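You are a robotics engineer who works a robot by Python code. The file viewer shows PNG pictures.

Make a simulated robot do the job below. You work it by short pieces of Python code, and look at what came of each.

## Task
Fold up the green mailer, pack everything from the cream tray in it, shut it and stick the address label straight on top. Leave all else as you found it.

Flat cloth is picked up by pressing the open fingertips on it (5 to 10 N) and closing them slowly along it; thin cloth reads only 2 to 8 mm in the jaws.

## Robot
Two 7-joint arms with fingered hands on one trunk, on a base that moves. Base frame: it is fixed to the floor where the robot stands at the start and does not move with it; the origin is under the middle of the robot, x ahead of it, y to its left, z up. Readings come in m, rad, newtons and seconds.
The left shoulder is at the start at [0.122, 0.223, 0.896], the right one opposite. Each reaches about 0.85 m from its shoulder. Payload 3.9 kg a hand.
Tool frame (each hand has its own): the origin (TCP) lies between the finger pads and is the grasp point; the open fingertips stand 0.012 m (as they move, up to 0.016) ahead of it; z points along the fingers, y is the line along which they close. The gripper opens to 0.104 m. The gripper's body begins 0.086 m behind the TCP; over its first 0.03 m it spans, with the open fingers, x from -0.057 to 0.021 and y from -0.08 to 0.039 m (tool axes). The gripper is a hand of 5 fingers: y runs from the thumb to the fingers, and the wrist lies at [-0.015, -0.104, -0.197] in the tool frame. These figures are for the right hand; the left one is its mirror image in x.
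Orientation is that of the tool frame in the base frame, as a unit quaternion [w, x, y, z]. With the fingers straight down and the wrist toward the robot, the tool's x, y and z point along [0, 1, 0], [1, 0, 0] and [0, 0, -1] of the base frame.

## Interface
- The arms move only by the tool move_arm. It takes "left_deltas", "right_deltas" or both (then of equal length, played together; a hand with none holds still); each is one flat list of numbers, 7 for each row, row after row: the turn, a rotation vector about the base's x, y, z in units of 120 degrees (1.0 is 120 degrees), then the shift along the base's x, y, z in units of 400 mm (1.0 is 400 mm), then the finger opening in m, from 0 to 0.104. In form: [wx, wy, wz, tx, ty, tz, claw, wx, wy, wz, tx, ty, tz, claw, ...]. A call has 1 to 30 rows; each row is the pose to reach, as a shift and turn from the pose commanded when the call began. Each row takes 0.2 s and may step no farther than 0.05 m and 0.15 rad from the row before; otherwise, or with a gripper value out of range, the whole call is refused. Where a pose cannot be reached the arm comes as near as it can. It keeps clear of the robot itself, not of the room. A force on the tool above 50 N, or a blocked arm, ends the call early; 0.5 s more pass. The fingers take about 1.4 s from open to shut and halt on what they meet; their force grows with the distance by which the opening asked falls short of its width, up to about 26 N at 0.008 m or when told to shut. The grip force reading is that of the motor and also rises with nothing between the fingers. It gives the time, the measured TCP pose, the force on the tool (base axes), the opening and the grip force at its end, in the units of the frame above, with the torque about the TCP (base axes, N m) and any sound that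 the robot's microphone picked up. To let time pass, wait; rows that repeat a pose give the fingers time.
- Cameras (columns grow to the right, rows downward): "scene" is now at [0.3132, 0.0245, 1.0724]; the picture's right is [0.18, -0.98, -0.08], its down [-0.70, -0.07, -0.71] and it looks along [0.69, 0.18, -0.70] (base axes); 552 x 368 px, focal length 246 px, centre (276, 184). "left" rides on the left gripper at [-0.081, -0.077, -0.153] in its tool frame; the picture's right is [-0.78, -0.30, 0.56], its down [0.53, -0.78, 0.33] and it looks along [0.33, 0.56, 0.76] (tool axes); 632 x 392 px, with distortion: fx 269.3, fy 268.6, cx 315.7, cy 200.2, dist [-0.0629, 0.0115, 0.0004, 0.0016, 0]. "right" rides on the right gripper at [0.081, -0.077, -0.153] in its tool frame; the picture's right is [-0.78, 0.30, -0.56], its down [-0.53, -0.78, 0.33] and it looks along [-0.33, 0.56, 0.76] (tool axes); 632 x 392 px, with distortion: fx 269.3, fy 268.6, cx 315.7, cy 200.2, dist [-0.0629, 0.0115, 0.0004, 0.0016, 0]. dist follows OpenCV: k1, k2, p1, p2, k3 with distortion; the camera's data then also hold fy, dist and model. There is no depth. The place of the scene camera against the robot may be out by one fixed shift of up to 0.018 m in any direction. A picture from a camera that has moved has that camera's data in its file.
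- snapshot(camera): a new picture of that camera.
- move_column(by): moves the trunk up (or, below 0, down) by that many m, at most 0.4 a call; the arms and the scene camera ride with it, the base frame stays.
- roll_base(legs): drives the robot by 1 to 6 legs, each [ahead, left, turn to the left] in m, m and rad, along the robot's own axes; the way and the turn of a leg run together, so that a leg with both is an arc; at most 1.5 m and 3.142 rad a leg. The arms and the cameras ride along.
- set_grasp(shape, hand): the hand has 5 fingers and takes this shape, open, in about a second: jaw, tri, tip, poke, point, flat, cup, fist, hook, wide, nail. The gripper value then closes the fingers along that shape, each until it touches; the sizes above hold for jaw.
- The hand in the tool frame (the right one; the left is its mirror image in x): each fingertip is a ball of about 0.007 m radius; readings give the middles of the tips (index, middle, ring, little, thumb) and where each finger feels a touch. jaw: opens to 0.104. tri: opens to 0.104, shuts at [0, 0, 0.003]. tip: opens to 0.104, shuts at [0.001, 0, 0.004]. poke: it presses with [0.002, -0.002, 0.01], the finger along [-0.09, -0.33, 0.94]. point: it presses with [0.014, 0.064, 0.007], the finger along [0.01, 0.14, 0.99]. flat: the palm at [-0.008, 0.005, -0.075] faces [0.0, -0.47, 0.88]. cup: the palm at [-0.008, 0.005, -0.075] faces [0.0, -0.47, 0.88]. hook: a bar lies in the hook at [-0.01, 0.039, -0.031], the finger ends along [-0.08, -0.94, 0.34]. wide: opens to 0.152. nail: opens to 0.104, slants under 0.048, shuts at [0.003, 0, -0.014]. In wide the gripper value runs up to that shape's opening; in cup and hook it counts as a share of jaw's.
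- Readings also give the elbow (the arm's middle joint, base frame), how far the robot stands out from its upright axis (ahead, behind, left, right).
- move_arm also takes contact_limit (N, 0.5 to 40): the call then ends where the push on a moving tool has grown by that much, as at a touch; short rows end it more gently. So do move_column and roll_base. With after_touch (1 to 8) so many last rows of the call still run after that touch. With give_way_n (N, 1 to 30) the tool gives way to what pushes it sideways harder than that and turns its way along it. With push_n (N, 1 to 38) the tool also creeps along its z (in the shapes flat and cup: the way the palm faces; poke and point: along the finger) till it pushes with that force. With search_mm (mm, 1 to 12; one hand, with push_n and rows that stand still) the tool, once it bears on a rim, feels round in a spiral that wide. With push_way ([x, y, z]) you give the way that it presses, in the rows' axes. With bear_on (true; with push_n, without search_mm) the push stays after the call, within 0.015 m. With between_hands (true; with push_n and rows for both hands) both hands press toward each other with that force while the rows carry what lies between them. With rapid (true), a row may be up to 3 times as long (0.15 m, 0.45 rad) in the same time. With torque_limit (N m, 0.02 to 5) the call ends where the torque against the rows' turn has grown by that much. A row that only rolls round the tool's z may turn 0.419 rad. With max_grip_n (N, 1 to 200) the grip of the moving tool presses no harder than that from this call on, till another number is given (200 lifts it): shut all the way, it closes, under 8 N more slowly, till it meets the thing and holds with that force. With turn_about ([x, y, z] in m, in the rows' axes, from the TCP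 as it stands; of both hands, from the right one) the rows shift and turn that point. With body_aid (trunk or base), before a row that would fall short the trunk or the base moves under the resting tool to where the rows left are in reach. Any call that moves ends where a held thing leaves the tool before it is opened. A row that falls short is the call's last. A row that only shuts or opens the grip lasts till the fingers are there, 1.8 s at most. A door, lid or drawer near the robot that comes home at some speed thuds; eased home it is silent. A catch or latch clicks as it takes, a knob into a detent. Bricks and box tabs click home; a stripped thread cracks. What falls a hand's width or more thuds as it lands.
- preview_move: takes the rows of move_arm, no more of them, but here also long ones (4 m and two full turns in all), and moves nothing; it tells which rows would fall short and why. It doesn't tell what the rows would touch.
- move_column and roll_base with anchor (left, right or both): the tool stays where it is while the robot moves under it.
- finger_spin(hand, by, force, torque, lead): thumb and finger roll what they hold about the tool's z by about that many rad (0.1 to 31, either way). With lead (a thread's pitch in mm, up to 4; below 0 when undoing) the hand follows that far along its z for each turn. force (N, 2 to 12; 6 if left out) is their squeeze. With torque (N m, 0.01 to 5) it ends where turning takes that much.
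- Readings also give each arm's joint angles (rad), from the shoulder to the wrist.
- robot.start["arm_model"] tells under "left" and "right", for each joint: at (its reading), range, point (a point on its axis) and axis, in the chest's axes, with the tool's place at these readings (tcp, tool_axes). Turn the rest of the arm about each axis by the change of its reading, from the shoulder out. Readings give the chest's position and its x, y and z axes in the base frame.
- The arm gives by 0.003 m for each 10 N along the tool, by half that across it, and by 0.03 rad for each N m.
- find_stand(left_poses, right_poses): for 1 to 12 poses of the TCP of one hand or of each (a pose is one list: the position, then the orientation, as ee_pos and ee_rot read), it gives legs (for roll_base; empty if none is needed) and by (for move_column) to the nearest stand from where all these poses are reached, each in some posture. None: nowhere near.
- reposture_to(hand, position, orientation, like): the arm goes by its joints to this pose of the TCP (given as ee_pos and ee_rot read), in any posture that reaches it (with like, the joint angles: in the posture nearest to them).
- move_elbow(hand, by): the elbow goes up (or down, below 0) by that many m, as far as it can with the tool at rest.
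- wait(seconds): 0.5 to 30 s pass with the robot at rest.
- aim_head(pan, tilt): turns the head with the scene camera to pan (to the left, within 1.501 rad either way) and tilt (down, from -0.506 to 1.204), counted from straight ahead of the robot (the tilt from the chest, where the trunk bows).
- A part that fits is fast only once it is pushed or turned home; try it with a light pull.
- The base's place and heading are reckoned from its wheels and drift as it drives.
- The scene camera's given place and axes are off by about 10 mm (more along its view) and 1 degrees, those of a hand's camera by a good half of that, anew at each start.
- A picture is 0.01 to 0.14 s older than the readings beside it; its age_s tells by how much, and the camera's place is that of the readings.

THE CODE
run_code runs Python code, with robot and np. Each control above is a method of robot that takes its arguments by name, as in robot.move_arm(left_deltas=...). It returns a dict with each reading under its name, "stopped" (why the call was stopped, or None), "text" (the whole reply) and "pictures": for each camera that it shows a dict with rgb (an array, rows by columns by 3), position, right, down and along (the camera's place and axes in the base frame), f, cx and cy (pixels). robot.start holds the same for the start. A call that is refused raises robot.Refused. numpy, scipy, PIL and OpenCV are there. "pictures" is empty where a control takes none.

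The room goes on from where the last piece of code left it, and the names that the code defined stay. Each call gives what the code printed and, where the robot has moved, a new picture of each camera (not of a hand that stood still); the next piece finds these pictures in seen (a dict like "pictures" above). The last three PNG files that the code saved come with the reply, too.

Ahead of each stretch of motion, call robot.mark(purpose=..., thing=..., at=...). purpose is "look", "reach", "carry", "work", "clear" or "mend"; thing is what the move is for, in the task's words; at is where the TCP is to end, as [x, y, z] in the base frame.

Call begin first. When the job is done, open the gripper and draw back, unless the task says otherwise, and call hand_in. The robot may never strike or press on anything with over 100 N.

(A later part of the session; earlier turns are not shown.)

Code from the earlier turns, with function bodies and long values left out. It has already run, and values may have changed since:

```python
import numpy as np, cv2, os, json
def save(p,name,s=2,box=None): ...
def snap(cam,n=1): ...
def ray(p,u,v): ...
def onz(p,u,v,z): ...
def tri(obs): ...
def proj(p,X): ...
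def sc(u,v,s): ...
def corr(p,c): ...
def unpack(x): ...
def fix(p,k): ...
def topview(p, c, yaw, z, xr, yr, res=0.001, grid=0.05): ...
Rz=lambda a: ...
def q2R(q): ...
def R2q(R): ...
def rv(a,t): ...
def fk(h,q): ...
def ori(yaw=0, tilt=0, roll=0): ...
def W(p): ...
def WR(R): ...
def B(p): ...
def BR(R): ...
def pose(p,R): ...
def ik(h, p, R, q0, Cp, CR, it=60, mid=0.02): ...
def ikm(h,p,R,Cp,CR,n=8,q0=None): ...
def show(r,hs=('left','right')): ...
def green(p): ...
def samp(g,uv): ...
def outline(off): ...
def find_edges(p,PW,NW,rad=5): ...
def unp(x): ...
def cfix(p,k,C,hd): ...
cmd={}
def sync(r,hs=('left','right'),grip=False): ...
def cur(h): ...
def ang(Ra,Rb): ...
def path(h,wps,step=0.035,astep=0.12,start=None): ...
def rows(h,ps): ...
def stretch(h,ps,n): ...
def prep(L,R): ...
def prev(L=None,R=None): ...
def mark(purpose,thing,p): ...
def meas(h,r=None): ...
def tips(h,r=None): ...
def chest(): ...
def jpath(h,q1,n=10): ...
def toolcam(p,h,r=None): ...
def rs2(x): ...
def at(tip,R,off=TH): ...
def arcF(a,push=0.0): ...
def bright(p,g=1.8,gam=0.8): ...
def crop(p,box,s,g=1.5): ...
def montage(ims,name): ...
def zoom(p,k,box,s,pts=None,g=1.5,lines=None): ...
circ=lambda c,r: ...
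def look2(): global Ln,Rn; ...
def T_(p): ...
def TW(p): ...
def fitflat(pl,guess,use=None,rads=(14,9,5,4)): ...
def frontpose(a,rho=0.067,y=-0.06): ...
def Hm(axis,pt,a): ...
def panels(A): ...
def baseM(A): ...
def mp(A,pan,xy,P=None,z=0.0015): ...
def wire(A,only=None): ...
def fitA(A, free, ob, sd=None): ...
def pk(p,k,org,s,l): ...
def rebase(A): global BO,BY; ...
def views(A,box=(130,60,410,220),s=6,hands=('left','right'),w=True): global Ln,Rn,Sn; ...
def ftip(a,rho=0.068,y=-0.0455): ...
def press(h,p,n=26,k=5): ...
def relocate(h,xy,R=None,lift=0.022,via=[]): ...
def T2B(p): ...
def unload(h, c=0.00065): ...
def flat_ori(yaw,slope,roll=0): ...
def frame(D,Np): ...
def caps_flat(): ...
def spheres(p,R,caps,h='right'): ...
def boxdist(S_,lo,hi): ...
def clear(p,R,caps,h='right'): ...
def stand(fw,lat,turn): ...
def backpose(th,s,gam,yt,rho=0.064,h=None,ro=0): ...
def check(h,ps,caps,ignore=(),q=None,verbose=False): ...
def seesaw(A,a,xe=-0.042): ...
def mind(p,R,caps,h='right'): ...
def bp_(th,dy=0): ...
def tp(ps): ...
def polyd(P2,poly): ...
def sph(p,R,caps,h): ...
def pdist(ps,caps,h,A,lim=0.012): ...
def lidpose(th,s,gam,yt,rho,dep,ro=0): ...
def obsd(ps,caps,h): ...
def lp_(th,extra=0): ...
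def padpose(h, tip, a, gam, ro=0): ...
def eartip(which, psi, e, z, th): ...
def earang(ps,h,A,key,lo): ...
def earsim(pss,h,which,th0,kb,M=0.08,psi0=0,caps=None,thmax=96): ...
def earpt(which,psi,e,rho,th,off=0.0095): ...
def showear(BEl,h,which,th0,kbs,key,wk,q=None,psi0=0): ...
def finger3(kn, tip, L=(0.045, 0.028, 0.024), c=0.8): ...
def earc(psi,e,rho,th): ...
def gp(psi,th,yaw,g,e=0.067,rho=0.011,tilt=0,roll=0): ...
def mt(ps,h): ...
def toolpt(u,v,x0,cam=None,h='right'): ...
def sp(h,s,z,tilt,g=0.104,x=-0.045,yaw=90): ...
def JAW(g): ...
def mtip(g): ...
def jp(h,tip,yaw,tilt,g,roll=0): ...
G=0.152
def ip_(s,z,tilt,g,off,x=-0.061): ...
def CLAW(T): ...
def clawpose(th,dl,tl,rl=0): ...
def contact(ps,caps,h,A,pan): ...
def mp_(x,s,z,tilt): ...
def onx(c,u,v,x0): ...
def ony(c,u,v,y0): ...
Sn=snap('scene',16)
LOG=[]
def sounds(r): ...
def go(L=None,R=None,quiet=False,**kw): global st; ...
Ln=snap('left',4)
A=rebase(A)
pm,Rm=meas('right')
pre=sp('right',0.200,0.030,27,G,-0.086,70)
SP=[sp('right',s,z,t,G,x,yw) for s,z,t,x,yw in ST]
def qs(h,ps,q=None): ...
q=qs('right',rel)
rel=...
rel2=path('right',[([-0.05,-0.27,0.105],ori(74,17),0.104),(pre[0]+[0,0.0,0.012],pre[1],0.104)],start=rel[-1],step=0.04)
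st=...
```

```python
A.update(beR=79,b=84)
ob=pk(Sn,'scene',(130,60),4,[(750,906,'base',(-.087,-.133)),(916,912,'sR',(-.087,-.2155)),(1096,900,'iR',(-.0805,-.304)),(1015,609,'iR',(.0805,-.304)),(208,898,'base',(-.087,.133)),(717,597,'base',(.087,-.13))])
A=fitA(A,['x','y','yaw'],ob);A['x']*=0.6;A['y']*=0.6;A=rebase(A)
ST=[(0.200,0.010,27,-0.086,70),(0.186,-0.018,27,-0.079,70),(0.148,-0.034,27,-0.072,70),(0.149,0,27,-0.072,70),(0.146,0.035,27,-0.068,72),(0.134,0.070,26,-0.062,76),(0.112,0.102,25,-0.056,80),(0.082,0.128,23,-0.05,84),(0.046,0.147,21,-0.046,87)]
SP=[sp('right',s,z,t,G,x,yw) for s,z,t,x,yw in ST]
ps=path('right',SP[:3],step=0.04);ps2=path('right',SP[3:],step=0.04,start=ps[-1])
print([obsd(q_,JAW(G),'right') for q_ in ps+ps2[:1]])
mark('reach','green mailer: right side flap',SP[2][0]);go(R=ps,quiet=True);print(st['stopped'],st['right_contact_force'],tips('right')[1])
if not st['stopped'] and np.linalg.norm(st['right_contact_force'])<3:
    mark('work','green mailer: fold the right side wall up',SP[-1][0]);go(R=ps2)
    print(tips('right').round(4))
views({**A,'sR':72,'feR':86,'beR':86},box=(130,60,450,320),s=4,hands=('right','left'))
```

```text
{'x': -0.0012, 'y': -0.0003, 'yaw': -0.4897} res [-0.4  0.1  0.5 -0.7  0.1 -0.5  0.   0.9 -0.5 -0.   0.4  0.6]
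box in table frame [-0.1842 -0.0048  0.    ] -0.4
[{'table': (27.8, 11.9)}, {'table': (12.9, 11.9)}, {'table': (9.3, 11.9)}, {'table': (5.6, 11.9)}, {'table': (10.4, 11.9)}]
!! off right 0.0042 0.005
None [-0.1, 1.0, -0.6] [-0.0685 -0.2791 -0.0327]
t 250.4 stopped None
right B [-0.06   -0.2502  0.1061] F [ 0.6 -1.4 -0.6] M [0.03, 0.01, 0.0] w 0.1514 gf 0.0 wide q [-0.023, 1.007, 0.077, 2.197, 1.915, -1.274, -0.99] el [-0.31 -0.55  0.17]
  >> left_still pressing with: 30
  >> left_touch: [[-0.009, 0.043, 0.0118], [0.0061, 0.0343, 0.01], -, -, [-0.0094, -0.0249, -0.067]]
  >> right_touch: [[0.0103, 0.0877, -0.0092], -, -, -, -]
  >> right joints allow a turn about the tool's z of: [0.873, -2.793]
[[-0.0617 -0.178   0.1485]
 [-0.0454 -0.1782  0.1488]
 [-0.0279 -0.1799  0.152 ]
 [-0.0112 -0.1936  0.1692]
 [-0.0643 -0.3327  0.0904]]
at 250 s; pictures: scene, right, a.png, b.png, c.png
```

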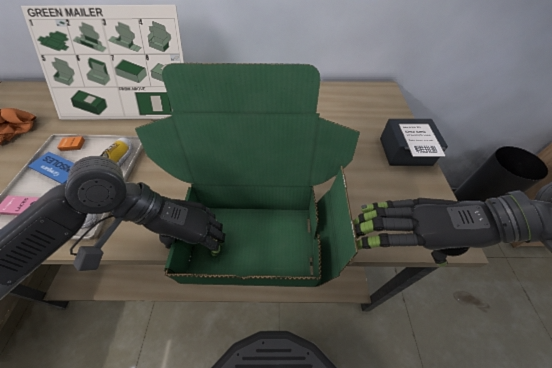

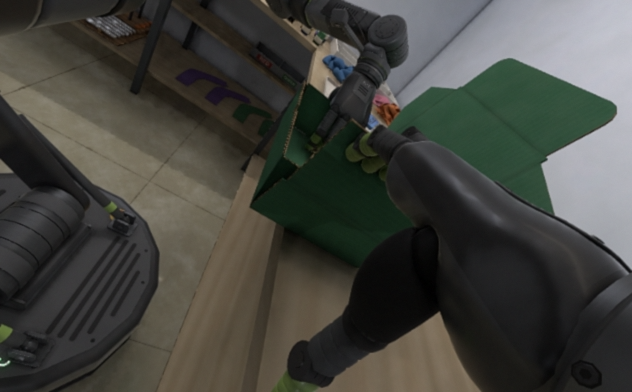

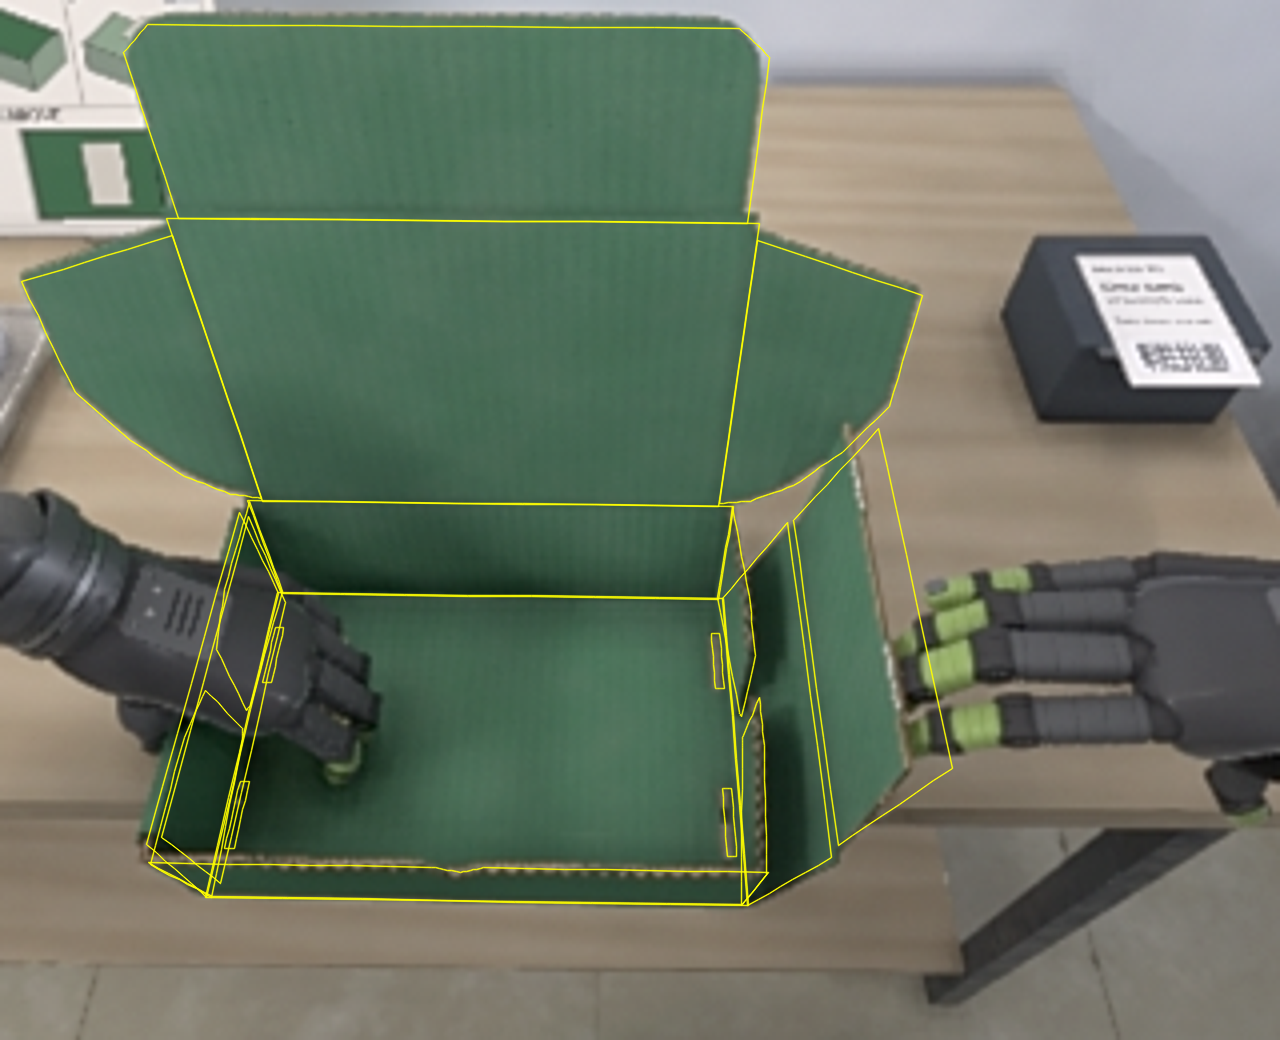

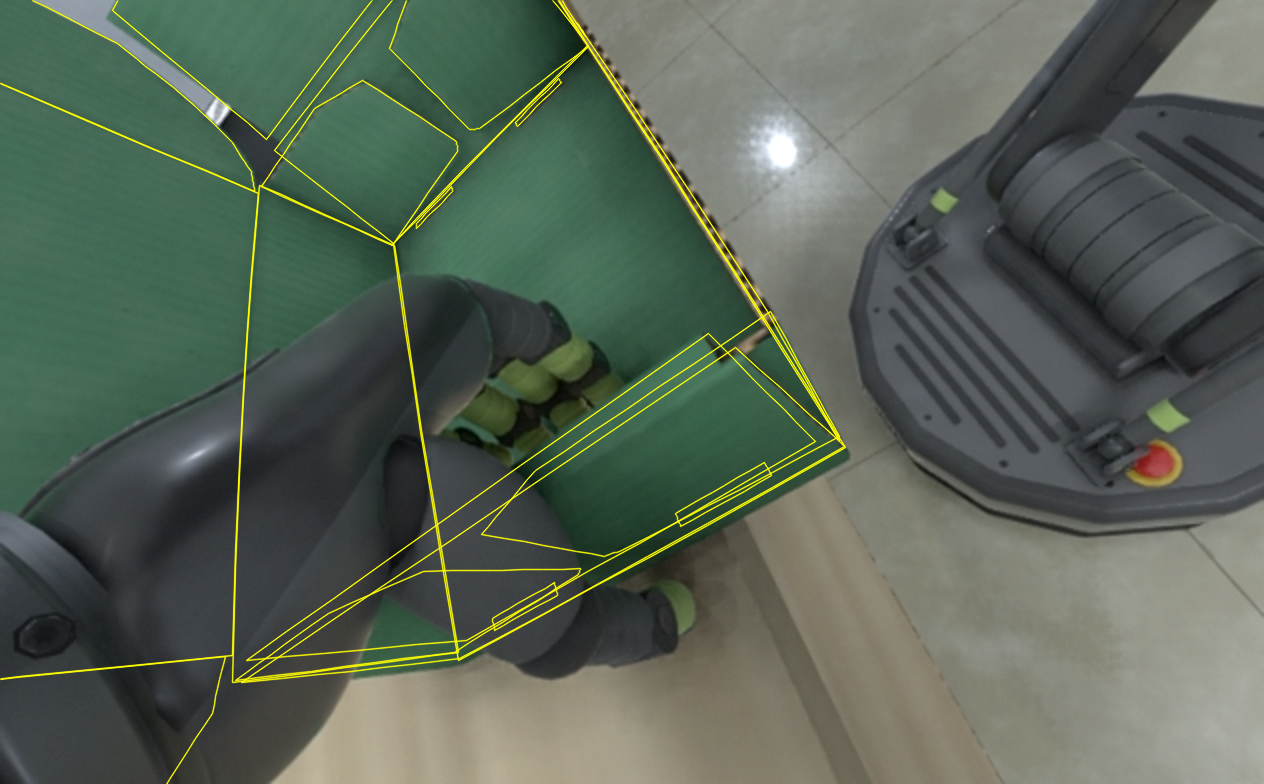

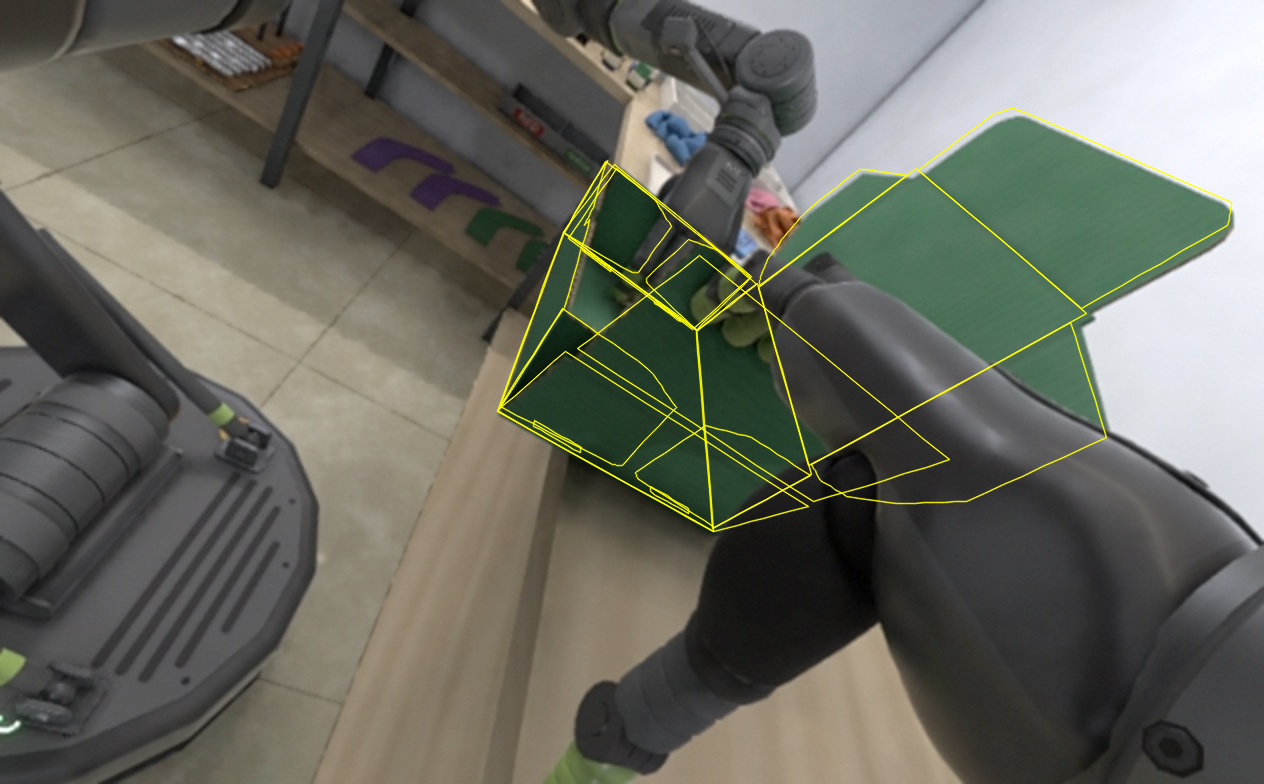

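```python
g2=0.075
e=sp('right',-0.025,0.155,17,G,-0.040,90)
ps=[(p,R,g2) for p,R,g in path('right',[e],step=0.0105)];print(len(ps))
mark('work','green mailer: fold the right side wall up',e[0]);go(R=ps)
print(tips('right').round(4))
views({**A,'sR':89,'iR':8,'feR':89,'beR':89},box=(130,60,450,320),s=4,hands=('right',))
```

```text
7
t 252.3 stopped None
right B [-0.0495 -0.1835  0.1196] F [ 0.5 -0.6  0.6] M [0.04, 0.02, 0.0] w 0.0748 gf 0.1 wide q [0.356, 0.904, -0.274, 2.257, 1.721, -1.297, -0.719] el [-0.24 -0.52  0.16]
  >> left_still pressing with: 30
  >> left_touch: [[-0.0096, 0.0421, 0.0107], [0.0062, 0.034, 0.0113], -, -, [-0.0095, -0.0243, -0.0664]]
  >> right_touch: [-, [-0.011, 0.0609, -0.0064], -, -, -]
  >> right joints allow a turn about the tool's z of: [0.698, -3.142]
[[-0.0558 -0.1423  0.1279]
 [-0.0383 -0.1415  0.1282]
 [-0.0224 -0.1402  0.132 ]
 [-0.008  -0.1432  0.1473]
 [-0.0499 -0.2233  0.102 ]]
at 252 s; pictures: scene, right, a.png, c.png
```

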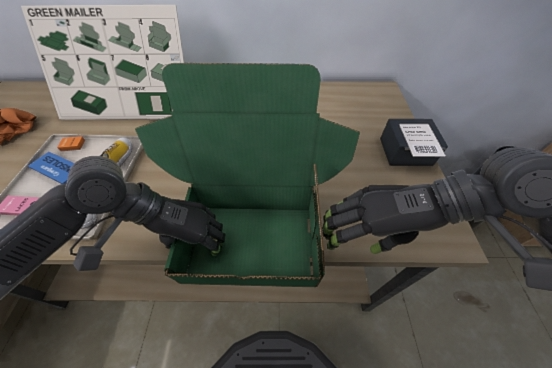

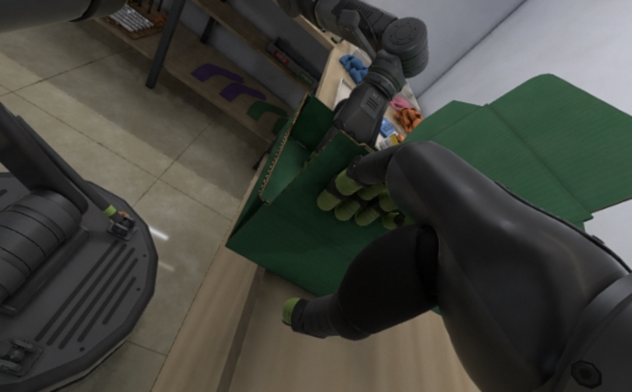

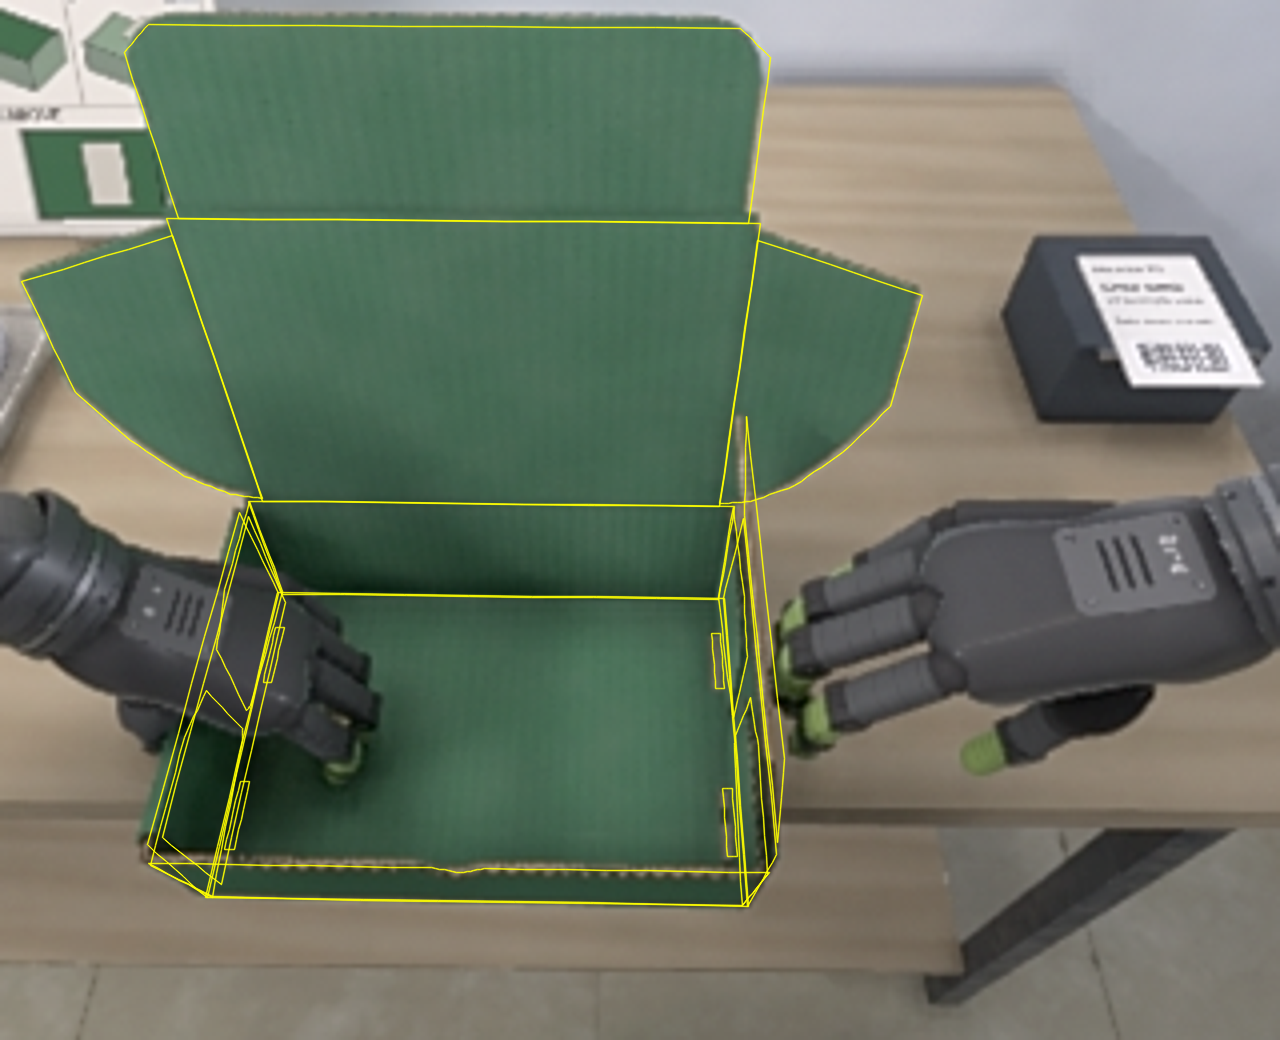

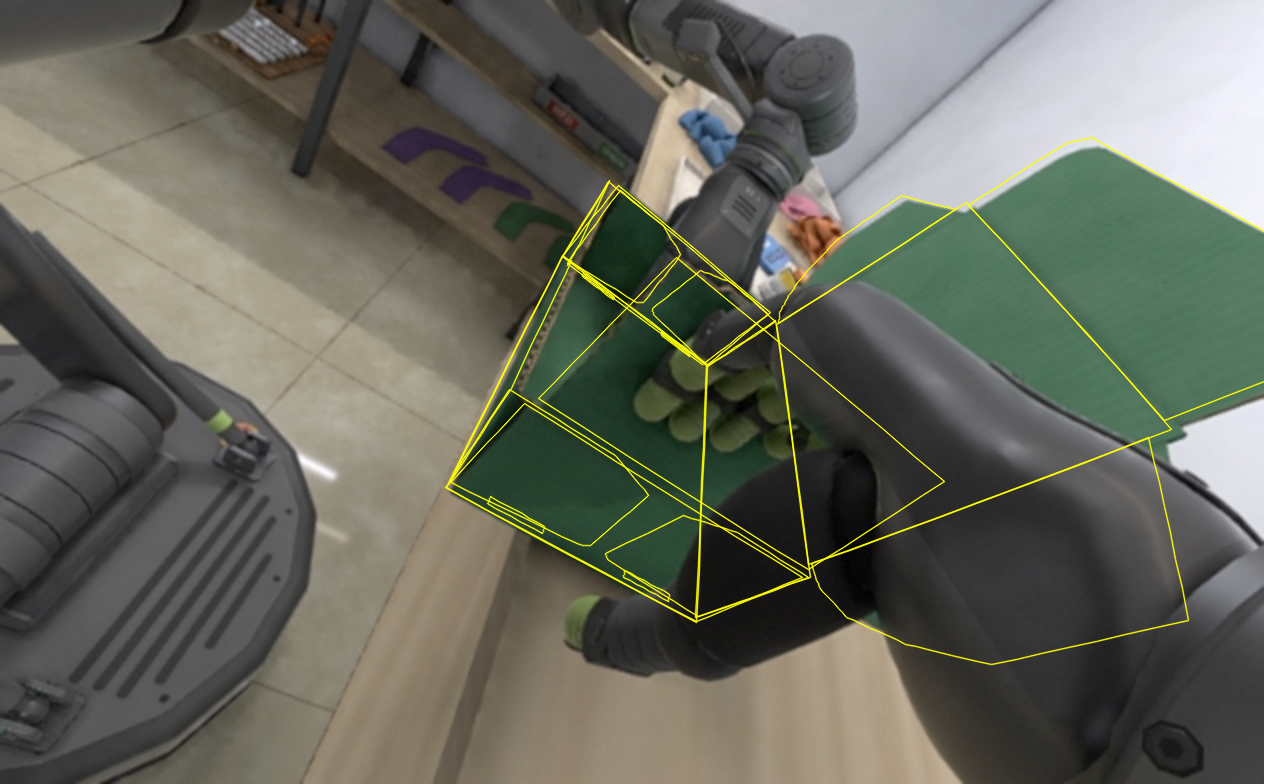

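```python
ST2=[(-0.015,0.140,17),(-0.038,0.134,15),(-0.055,0.118,12),(-0.063,0.100,11),(-0.065,0.080,13),(-0.062,0.060,12),(-0.053,0.041,9),(-0.040,0.030,4),(-0.031,0.025,-1),(-0.022,0.022,-7)]
SP2=[sp('right',s,z,t,g2,-0.030,90) for s,z,t in ST2]
Aw={**A,'sR':90,'feR':90,'beR':90}
for s_,q_ in zip(ST2,SP2): print(s_,q_[0].round(3),{k:v for k,v in pdist(q_,JAW(g2),'right',Aw).items() if k!='iR'})
sync(st,['right'])
mark('work','green mailer: roll the right inner wall over the ears',SP2[-1][0]);go(R=path('right',SP2,step=0.03))
print(tips('right').round(4))
views({**Aw,'iR':170},box=(130,60,450,320),s=4,hands=('right','left'))
zoom(snap('left',6),'left',(150,0,330,140),6,None,2.4).save('b.png')
```

```text
(-0.015, 0.14, 17) [-0.041 -0.162  0.131] {}
(-0.038, 0.134, 15) [-0.041 -0.139  0.126] {}
(-0.055, 0.118, 12) [-0.041 -0.122  0.113] {}
(-0.063, 0.1, 11) [-0.041 -0.114  0.095] {}
(-0.065, 0.08, 13) [-0.041 -0.112  0.074] {}
(-0.062, 0.06, 12) [-0.041 -0.115  0.055] {}
(-0.053, 0.041, 9) [-0.041 -0.125  0.038] {}
(-0.04, 0.03, 4) [-0.041 -0.138  0.031] {'feR': (10.3, 0.1, '+'), 'sR': (11.4, 0.1, '+')}
(-0.031, 0.025, -1) [-0.041 -0.146  0.03 ] {'feR': (6.0, 0.2, '+'), 'sR': (7.2, 0.1, '+')}
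(-0.022, 0.022, -7) [-0.041 -0.155  0.031] {'feR': (3.4, 0.2, '+'), 'sR': (5.2, 0.1, '+')}
!! off right 0.0048 0.005
t 255.0 stopped None
right B [-0.0398 -0.1501  0.0313] F [-0.8  5.1  0.6] M [0.06, 0.0, 0.03] w 0.0759 gf 0.1 wide q [0.606, 0.707, -0.744, 2.197, 1.206, -1.499, -0.469] el [-0.18 -0.47  0.14]
  >> left_still pressing with: 30
  >> left_touch: [[-0.0087, 0.0432, 0.0106], [0.007, 0.0338, 0.0116], -, -, [-0.0092, -0.025, -0.0669]]
  >> right_touch: [[0.0061, 0.0408, 0.0061], [-0.0107, 0.0411, 0.0066], -, -, -]
  >> right joints allow a turn about the tool's z of: [1.571, -3.316]
[[-0.046  -0.1052  0.0223]
 [-0.0287 -0.1044  0.0208]
 [-0.0126 -0.1038  0.0251]
 [ 0.0015 -0.1018  0.0399]
 [-0.0404 -0.1939  0.0342]]
at 255 s; pictures: scene, right, a.png, c.png, b.png
```

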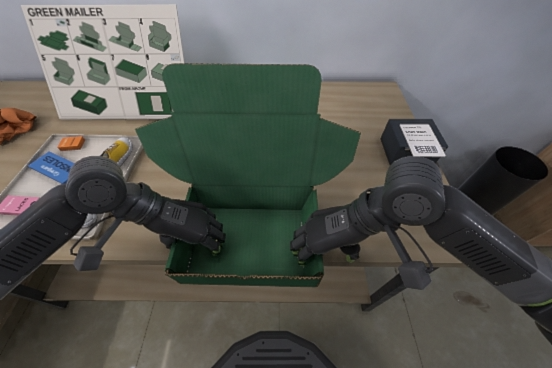

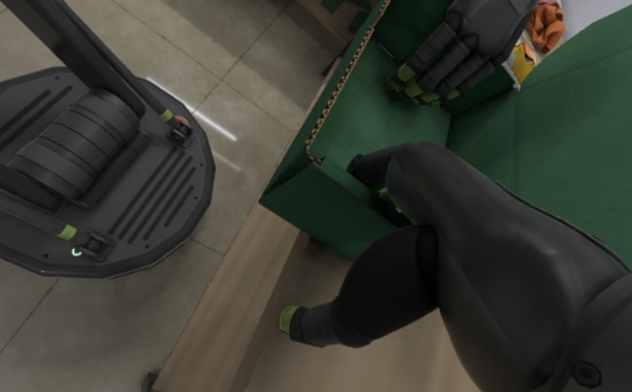

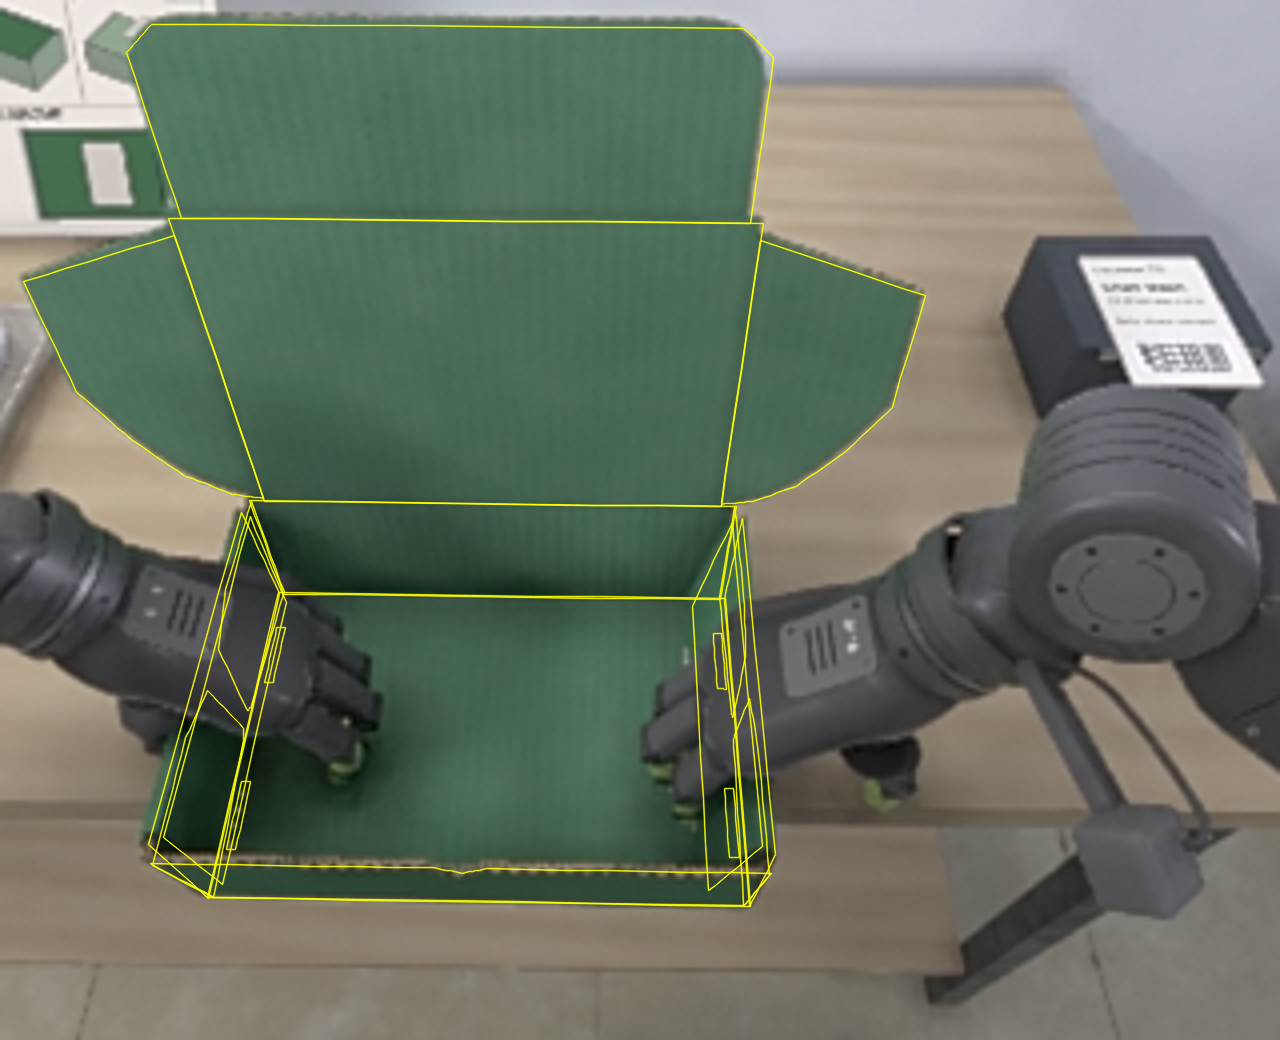

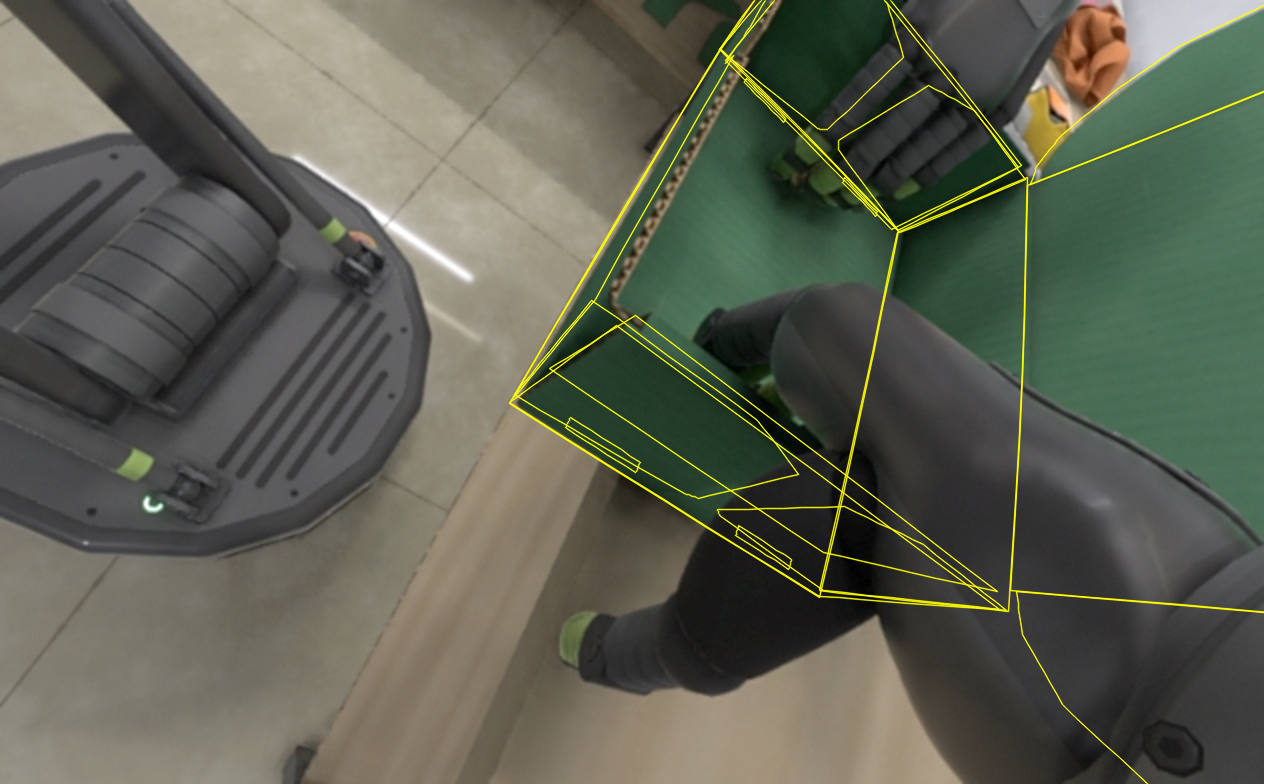

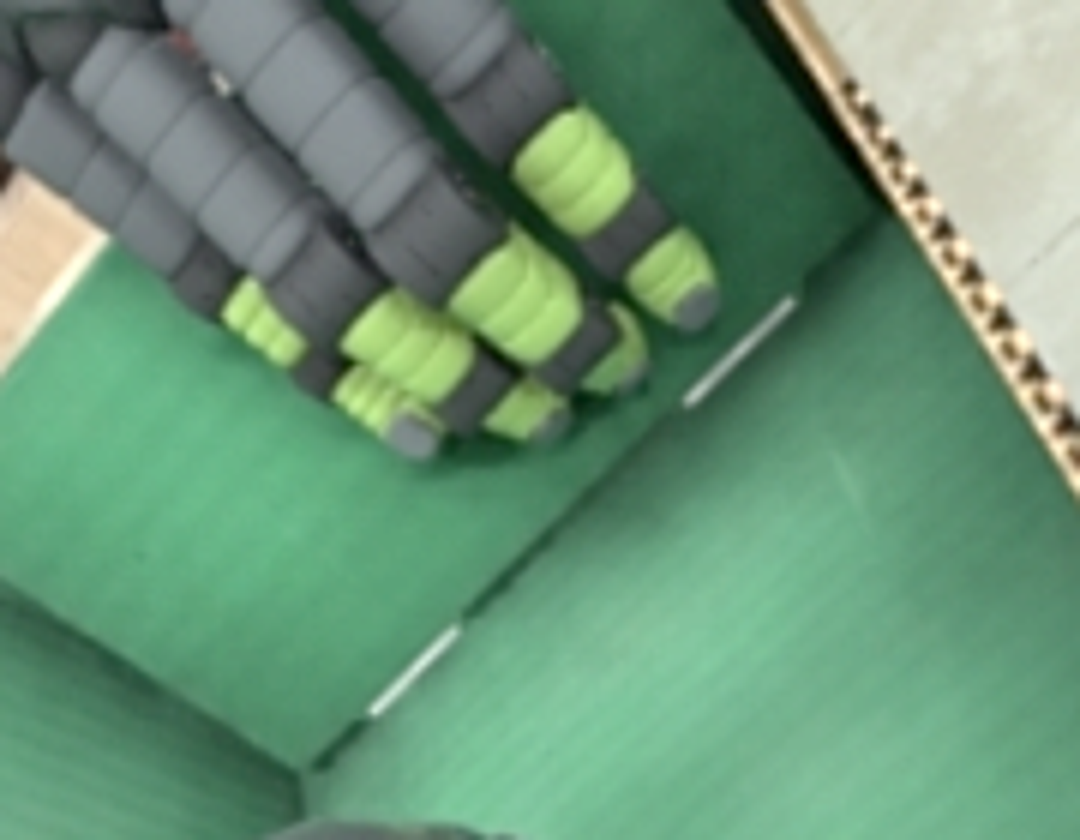

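```python
ST3=[(-0.015,0.021,-12),(-0.008,0.020,-15),(-0.002,0.019,-16)]
SP3=[sp('right',s,z,t,g2,-0.030,90) for s,z,t in ST3]
mark('work','green mailer: press the right inner wall out against the ears',SP3[-1][0]);go(R=path('right',SP3,step=0.008))
print(tips('right').round(4),st['left_contact_force'])
zoom(snap('left',6),'left',(150,0,330,140),6,None,2.4).save('b.png')
zoom(snap('right',6),'right',(240,90,420,260),5,None,2.4).save('c.png')
zoom(snap('scene',6),'scene',(260,170,380,300),7,None,2.0).save('a.png')
```

```text
!! off right 0.0068 0.01
t 256.1 stopped None
right B [-0.0393 -0.1664  0.0371] F [-1.2 10.8  3. ] M [0.17, 0.06, 0.16] w 0.0748 gf 0.1 wide q [0.696, 0.679, -0.81, 2.199, 1.164, -1.644, -0.394] el [-0.15 -0.46  0.14]
  >> left_still pressing with: 30
  >> left_touch: [[-0.009, 0.046, 0.0101], [0.0077, 0.0338, 0.0112], -, -, [-0.0097, -0.0222, -0.0672]]
  >> right_touch: [[0.0058, 0.0413, 0.0053], [-0.0115, 0.0404, 0.0045], [-0.0263, 0.0398, 0.0018], [-0.0469, 0.023, -0.0551], -]
  >> right joints allow a turn about the tool's z of: [1.222, -3.316]
[[-0.0463 -0.1246  0.0213]
 [-0.0287 -0.1243  0.0211]
 [-0.0125 -0.1225  0.0249]
 [ 0.0035 -0.1167  0.0373]
 [-0.0397 -0.2094  0.0466]] [0.2, -1.5, 29.7]
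at 256 s; pictures: scene, right, b.png, c.png, a.png
```

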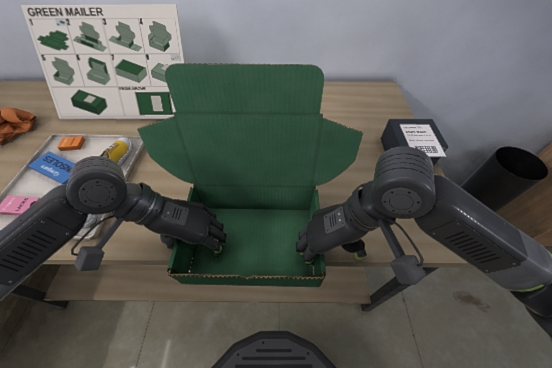

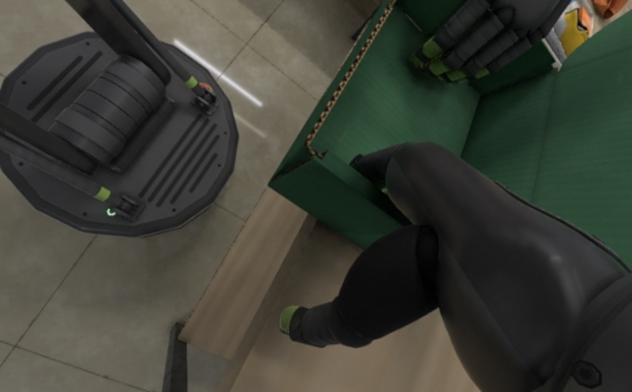

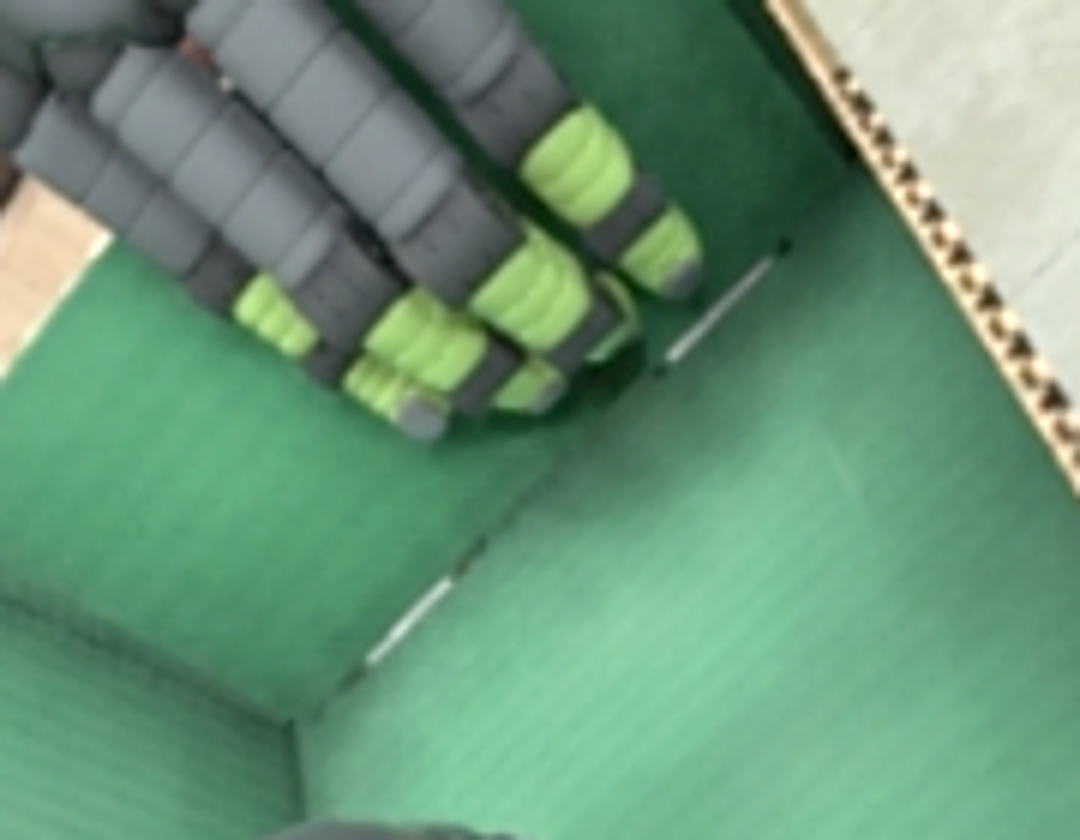

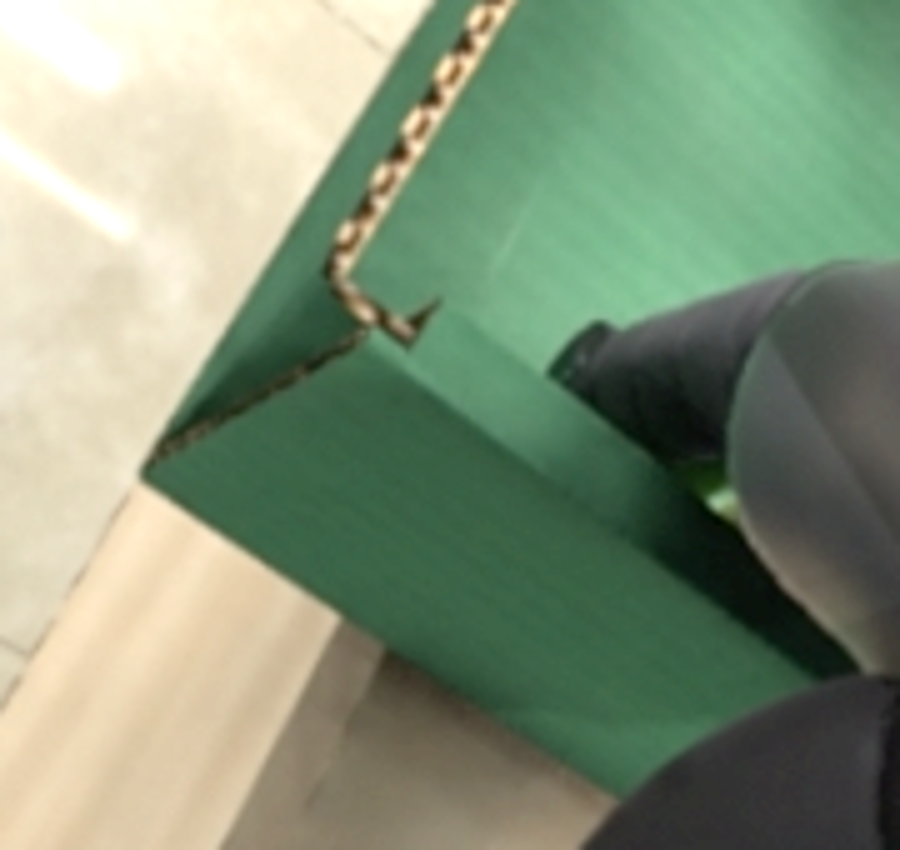

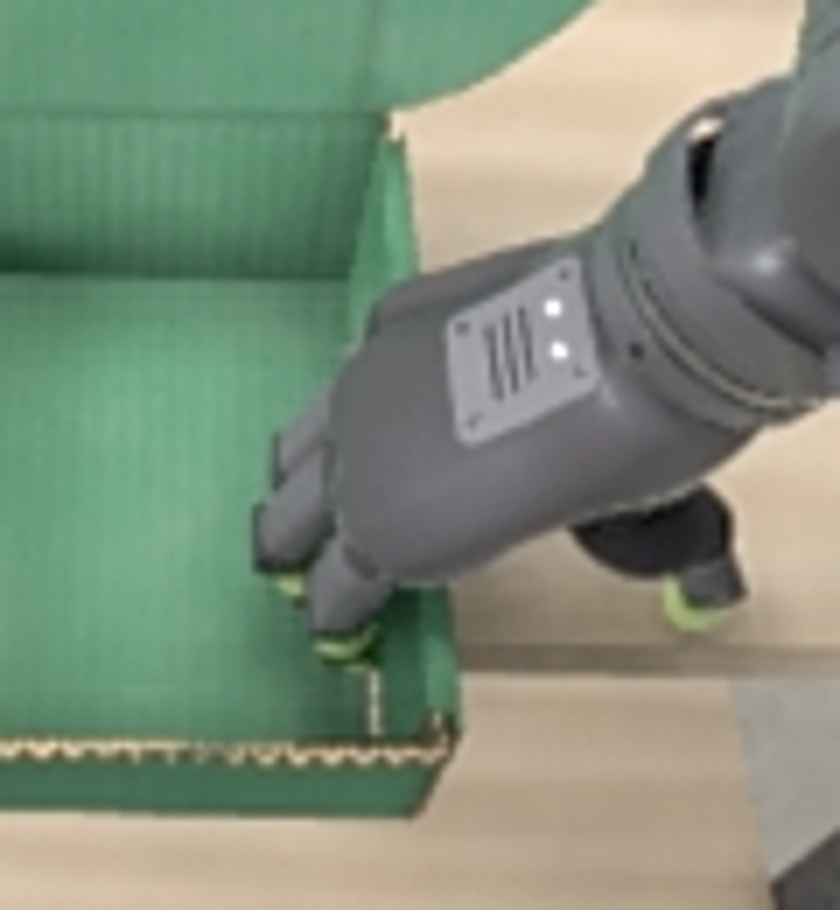

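```python
from scipy.ndimage import map_coordinates
def band(p,a,b,w=5):
    im=(p['rgb'].astype(float)/255)**2.2;a=np.array(a,float);b=np.array(b,float);d=(b-a)/np.linalg.norm(b-a);n=np.array([-d[1],d[0]])
    if n[1]<0:n=-n
    ts=np.arange(-w,w+.01,.5);out=[]
    for t in ts:
        P_=np.array([a+(b-a)*s+n*t for s in np.linspace(.15,.85,25)])-0.5
        out.append([map_coordinates(im[...,c],[P_[:,1],P_[:,0]],order=1).mean() for c in range(3)])
    out=np.array(out)*1000;print('R',out[:,0].round(0).astype(int).tolist());print('G',out[:,1].round(0).astype(int).tolist())
    ex=out[:,0]-out[:,1]*out[:3,0].mean()/out[:3,1].mean();print(' white/flapG',round(ex.sum()*.5/out[:3,1].mean(),2))
L168=Ln;L179=snap('left',10)
z=lambda u,v:(150+u/6,v/6)
band(L168,z(370,715),z(460,628));band(L179,z(368,663),z(450,580))
band(L168,z(686,406),z(793,298));band(L179,z(668,360),z(772,257))
print('between tabs');band(L168,z(475,612),z(560,525));band(L179,z(490,535),z(560,465))
```

```text
R [8, 8, 8, 8, 8, 8, 10, 19, 38, 60, 67, 51, 30, 17, 12, 11, 11, 12, 12, 13, 14]
G [37, 37, 36, 35, 34, 32, 33, 44, 68, 94, 101, 81, 55, 39, 34, 35, 37, 40, 42, 45, 48]
 white/flapG 2.88
R [4, 4, 5, 5, 5, 5, 7, 13, 27, 44, 51, 42, 26, 16, 12, 12, 12, 12, 12, 13, 13]
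G [24, 24, 24, 24, 23, 22, 23, 30, 48, 69, 78, 68, 49, 38, 35, 36, 38, 40, 42, 44, 46]
 white/flapG 3.86
R [1, 1, 2, 2, 2, 2, 3, 7, 16, 27, 32, 25, 13, 6, 3, 2, 2, 2, 2, 2, 3]
G [9, 9, 10, 10, 10, 10, 11, 16, 27, 40, 44, 36, 22, 12, 8, 7, 8, 8, 9, 10, 11]
 white/flapG 5.53
R [0, 0, 0, 0, 1, 1, 1, 2, 7, 13, 17, 15, 9, 5, 3, 2, 2, 2, 2, 3, 3]
G [4, 4, 4, 4, 4, 4, 5, 7, 12, 20, 26, 23, 16, 10, 8, 8, 9, 9, 9, 10, 10]
 white/flapG 8.58
between tabs
R [8, 8, 8, 8, 8, 8, 6, 4, 3, 1, 1, 2, 4, 5, 7, 8, 9, 9, 10, 10, 11]
G [36, 35, 34, 33, 32, 30, 26, 19, 13, 10, 9, 11, 15, 21, 26, 29, 31, 33, 35, 37, 39]
 white/flapG 0.22
R [3, 3, 4, 4, 4, 4, 4, 4, 4, 3, 3, 3, 4, 4, 5, 6, 6, 7, 7, 8, 8]
G [18, 18, 18, 19, 19, 19, 19, 18, 16, 15, 14, 14, 15, 17, 19, 21, 22, 24, 25, 26, 28]
 white/flapG 0.65
at 256 s; pictures: none, as the robot has not moved
```

```python
ST4=[(-0.002,0.013,-16),(-0.002,0.007,-16),(-0.002,0.002,-16)]
SP4=[sp('right',s,z,t,g2,-0.030,90) for s,z,t in ST4]
mark('work','green mailer: press the right wall top down so its tabs click',SP4[-1][0]);go(R=path('right',SP4+[(None,None,None)],step=0.008))
print(tips('right').round(4),st['left_contact_force'])
Lp_=snap('left',10);zoom(Lp_,'left',(150,0,330,140),6,None,2.4).save('b.png')
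zoom(snap('right',6),'right',(240,90,420,260),5,None,2.4).save('c.png')
```

```text
!! off right 0.0115 0.02
t 257.6 stopped None
right B [-0.0395 -0.163   0.0243] F [-0.9 11.  13.3] M [0.6, 0.23, 0.11] w 0.0735 gf 0.1 wide q [0.665, 0.686, -0.817, 2.183, 1.143, -1.599, -0.422] el [-0.16 -0.46  0.14]
  >> left_still pressing with: 30
  >> left_touch: [[-0.0091, 0.0453, 0.0117], [0.0078, 0.0337, 0.0111], -, -, [-0.0091, -0.0236, -0.0669]]
  >> right_touch: [[0.0078, 0.0433, 0.0101], [-0.0102, 0.0398, 0.0075], -, [-0.0472, 0.0191, -0.0662], -]
  >> right joints allow a turn about the tool's z of: [1.396, -3.316]
[[-0.0454 -0.123   0.0085]
 [-0.029  -0.1224  0.0098]
 [-0.012  -0.1191  0.0117]
 [ 0.0022 -0.1145  0.0252]
 [-0.04   -0.2061  0.0332]] [0.2, -1.3, 29.2]
at 258 s; pictures: scene, right, b.png, c.png
```

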